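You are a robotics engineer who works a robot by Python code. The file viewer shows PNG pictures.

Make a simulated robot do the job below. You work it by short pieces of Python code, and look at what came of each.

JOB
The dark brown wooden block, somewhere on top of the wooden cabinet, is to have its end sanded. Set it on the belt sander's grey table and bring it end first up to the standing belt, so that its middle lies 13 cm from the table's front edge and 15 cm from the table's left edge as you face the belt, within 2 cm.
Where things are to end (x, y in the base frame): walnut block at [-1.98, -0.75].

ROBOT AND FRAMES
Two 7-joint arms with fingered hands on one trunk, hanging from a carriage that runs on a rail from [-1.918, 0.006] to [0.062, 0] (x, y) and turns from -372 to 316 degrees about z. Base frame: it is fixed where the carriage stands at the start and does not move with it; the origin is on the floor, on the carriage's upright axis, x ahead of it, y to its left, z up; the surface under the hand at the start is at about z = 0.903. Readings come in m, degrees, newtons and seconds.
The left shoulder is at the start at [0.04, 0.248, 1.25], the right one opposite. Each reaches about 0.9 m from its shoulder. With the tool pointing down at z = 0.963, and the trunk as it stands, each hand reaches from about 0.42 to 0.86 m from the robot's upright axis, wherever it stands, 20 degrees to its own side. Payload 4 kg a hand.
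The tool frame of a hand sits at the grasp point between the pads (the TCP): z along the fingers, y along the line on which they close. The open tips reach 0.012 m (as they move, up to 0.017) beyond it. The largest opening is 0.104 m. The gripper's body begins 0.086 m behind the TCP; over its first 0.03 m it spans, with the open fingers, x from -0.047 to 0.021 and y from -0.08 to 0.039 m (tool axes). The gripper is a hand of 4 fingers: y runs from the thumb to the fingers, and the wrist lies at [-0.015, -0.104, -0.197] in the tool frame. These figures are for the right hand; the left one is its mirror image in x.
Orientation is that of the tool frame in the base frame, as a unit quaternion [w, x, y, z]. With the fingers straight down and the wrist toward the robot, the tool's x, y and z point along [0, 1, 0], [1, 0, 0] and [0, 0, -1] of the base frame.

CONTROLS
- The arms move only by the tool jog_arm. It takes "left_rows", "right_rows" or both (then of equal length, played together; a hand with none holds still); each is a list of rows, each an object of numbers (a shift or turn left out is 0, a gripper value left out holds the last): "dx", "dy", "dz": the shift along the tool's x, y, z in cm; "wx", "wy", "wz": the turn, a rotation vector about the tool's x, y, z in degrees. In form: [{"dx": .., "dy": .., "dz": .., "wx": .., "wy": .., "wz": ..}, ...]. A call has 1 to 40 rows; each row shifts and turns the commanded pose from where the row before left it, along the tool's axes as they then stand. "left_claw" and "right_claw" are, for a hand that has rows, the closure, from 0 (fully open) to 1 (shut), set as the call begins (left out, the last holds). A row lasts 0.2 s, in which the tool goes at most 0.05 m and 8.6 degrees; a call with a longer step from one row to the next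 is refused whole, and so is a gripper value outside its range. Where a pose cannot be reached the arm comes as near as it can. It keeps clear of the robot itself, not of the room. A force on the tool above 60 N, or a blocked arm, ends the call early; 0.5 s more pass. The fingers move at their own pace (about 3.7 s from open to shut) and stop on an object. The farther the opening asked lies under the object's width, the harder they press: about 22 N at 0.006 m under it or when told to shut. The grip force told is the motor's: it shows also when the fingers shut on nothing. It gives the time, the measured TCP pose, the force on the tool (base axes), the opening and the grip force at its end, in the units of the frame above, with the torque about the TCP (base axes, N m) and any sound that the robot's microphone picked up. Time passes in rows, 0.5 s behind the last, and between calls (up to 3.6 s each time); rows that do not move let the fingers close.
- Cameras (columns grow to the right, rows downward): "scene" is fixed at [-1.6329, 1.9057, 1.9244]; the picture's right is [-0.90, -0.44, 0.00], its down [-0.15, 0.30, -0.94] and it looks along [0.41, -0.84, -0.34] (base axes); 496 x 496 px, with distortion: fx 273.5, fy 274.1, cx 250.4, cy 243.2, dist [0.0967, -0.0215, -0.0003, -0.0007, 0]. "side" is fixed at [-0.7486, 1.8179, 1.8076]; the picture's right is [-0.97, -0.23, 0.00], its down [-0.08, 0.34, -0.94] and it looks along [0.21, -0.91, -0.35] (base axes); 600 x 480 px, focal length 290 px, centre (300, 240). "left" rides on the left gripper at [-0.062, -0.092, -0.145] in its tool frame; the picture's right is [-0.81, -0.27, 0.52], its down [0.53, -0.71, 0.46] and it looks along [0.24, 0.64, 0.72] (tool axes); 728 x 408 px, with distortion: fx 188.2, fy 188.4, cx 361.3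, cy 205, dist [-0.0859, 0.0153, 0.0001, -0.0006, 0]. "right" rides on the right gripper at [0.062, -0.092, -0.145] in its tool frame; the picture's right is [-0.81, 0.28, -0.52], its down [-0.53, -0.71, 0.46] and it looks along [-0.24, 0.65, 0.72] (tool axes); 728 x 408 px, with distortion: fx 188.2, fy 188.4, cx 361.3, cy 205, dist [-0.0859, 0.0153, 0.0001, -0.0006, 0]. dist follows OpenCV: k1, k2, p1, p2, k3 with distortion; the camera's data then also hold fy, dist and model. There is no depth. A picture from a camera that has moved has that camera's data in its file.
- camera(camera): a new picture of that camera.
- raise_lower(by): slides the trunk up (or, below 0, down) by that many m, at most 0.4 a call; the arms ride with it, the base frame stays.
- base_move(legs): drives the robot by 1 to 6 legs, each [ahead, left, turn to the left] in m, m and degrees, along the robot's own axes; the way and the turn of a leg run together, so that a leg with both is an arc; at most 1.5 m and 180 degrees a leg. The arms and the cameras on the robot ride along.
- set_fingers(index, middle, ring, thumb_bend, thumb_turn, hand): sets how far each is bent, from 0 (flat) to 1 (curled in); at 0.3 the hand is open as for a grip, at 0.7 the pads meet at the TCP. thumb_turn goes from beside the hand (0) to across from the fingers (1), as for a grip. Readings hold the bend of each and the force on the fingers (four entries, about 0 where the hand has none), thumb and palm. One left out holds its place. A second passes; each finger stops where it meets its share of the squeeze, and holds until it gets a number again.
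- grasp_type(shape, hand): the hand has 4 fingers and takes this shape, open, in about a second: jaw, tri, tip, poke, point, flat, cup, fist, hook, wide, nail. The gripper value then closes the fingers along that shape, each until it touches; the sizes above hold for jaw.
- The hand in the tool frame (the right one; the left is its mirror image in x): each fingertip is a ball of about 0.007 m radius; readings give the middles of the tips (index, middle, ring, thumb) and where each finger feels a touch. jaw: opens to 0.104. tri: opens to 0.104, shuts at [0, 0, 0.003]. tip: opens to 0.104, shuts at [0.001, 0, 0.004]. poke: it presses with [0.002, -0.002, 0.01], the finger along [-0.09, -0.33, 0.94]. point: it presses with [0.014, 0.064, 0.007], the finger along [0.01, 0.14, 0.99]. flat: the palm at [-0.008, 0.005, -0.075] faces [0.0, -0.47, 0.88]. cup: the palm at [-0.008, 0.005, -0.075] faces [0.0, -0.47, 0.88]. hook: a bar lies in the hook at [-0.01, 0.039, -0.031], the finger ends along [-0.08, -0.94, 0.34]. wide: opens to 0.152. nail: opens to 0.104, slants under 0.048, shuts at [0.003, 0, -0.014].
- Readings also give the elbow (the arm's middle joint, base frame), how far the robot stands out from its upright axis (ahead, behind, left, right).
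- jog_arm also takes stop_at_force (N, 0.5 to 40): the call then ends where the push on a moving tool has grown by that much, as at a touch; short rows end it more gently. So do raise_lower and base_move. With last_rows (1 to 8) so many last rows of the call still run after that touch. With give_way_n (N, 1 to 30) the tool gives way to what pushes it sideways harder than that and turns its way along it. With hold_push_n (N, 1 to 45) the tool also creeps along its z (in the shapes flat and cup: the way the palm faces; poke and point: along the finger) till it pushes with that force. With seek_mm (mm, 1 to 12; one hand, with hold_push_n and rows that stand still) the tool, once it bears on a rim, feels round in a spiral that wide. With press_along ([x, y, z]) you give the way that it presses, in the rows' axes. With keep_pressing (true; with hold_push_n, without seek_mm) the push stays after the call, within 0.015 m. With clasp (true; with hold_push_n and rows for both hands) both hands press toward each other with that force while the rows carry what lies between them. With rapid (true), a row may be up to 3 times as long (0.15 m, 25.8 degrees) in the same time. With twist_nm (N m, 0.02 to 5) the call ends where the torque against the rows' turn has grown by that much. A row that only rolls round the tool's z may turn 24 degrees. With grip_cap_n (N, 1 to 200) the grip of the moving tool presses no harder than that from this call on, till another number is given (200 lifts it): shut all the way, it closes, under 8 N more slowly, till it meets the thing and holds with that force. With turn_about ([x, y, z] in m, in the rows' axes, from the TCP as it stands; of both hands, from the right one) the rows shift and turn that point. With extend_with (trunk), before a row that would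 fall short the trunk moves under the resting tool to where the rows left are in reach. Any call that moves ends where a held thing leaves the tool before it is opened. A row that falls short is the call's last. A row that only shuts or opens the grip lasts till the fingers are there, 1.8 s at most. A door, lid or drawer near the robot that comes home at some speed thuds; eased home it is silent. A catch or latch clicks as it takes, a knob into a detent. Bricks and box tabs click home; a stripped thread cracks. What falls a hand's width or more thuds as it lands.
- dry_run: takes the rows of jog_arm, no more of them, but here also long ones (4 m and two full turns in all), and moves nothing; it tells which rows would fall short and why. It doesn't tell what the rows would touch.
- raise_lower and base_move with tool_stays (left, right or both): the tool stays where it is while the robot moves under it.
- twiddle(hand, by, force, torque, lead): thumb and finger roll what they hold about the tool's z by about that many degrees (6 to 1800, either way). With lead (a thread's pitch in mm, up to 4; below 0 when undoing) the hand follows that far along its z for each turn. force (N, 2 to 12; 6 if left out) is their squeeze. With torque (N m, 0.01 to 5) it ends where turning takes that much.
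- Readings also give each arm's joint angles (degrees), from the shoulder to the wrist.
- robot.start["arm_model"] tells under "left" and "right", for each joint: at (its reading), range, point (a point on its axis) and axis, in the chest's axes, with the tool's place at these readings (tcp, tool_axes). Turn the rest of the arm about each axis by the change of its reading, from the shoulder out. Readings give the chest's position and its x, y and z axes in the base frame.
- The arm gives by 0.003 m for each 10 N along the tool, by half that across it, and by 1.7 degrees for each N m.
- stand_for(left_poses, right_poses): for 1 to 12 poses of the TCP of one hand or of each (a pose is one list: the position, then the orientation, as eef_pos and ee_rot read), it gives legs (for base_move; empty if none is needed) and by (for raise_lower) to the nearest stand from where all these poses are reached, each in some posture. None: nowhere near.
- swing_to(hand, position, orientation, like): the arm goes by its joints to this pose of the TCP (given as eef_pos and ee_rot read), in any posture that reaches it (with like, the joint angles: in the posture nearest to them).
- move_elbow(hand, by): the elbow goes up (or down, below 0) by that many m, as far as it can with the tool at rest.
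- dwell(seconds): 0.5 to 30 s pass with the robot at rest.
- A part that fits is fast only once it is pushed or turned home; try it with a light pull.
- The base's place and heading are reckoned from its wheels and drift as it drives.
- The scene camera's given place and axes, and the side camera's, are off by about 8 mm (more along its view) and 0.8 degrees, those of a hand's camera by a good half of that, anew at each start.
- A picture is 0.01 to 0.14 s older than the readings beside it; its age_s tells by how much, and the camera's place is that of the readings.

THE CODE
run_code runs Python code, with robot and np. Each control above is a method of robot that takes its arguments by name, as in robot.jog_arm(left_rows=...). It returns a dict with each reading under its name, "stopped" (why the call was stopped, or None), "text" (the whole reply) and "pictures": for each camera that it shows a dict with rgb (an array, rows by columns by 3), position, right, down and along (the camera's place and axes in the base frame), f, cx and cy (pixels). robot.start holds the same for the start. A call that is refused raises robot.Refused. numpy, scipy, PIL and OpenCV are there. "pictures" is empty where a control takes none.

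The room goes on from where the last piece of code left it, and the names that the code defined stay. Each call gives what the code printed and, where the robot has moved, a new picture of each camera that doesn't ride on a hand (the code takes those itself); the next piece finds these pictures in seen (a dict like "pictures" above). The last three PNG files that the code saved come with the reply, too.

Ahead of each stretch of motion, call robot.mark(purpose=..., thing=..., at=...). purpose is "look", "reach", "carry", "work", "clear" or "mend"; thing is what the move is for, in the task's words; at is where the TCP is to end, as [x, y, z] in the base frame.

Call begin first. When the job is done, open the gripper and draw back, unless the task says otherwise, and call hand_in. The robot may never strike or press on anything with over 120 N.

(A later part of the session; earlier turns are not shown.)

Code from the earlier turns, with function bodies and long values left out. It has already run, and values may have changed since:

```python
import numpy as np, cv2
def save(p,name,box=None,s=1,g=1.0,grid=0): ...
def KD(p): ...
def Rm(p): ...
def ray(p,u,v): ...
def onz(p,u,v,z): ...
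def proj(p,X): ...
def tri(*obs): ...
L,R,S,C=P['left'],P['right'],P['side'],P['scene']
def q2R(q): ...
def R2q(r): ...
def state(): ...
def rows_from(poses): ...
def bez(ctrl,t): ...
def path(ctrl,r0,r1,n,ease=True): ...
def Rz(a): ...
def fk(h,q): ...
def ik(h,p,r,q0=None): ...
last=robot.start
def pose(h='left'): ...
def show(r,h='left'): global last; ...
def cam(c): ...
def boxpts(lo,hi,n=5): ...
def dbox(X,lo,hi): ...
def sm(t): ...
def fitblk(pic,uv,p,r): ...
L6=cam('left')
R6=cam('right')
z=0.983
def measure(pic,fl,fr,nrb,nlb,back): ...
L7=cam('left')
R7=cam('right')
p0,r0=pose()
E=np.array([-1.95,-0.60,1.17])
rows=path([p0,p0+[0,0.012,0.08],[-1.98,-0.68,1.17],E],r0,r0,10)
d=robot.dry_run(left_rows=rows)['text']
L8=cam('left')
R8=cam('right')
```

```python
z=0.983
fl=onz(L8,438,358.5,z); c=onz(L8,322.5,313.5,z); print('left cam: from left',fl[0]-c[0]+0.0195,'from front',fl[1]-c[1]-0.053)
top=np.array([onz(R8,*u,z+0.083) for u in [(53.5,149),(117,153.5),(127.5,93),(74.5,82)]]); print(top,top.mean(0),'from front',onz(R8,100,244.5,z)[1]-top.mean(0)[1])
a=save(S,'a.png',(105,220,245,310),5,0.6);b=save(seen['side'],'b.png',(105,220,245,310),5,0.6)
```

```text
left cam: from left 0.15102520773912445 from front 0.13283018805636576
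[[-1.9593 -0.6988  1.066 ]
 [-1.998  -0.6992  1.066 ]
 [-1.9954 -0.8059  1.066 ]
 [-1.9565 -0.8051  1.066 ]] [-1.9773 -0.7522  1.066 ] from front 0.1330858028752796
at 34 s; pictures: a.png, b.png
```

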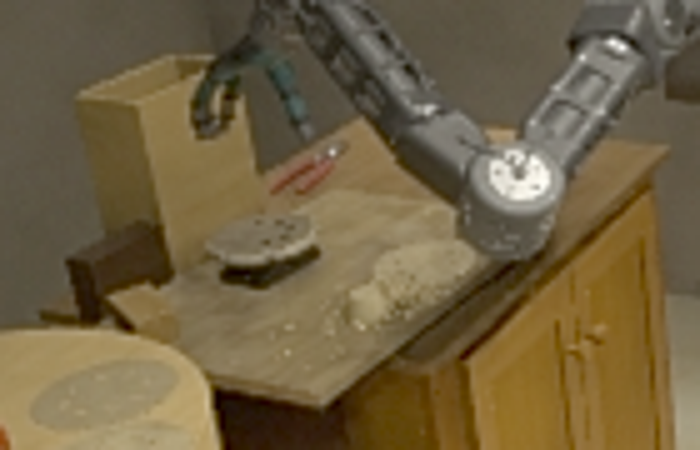

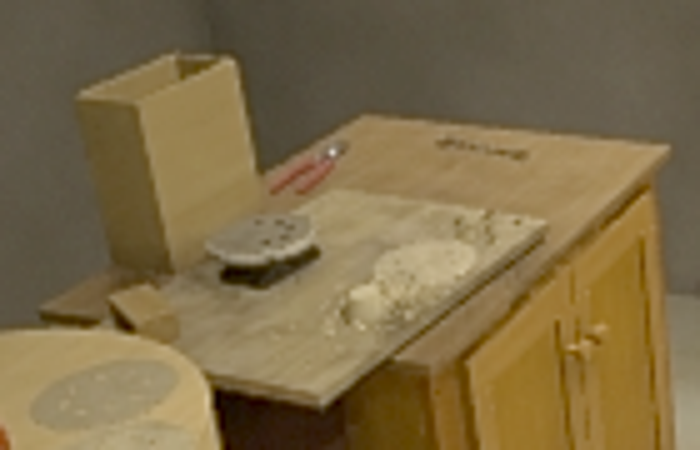

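Request:
hand_in()

```text
Handed in.
```

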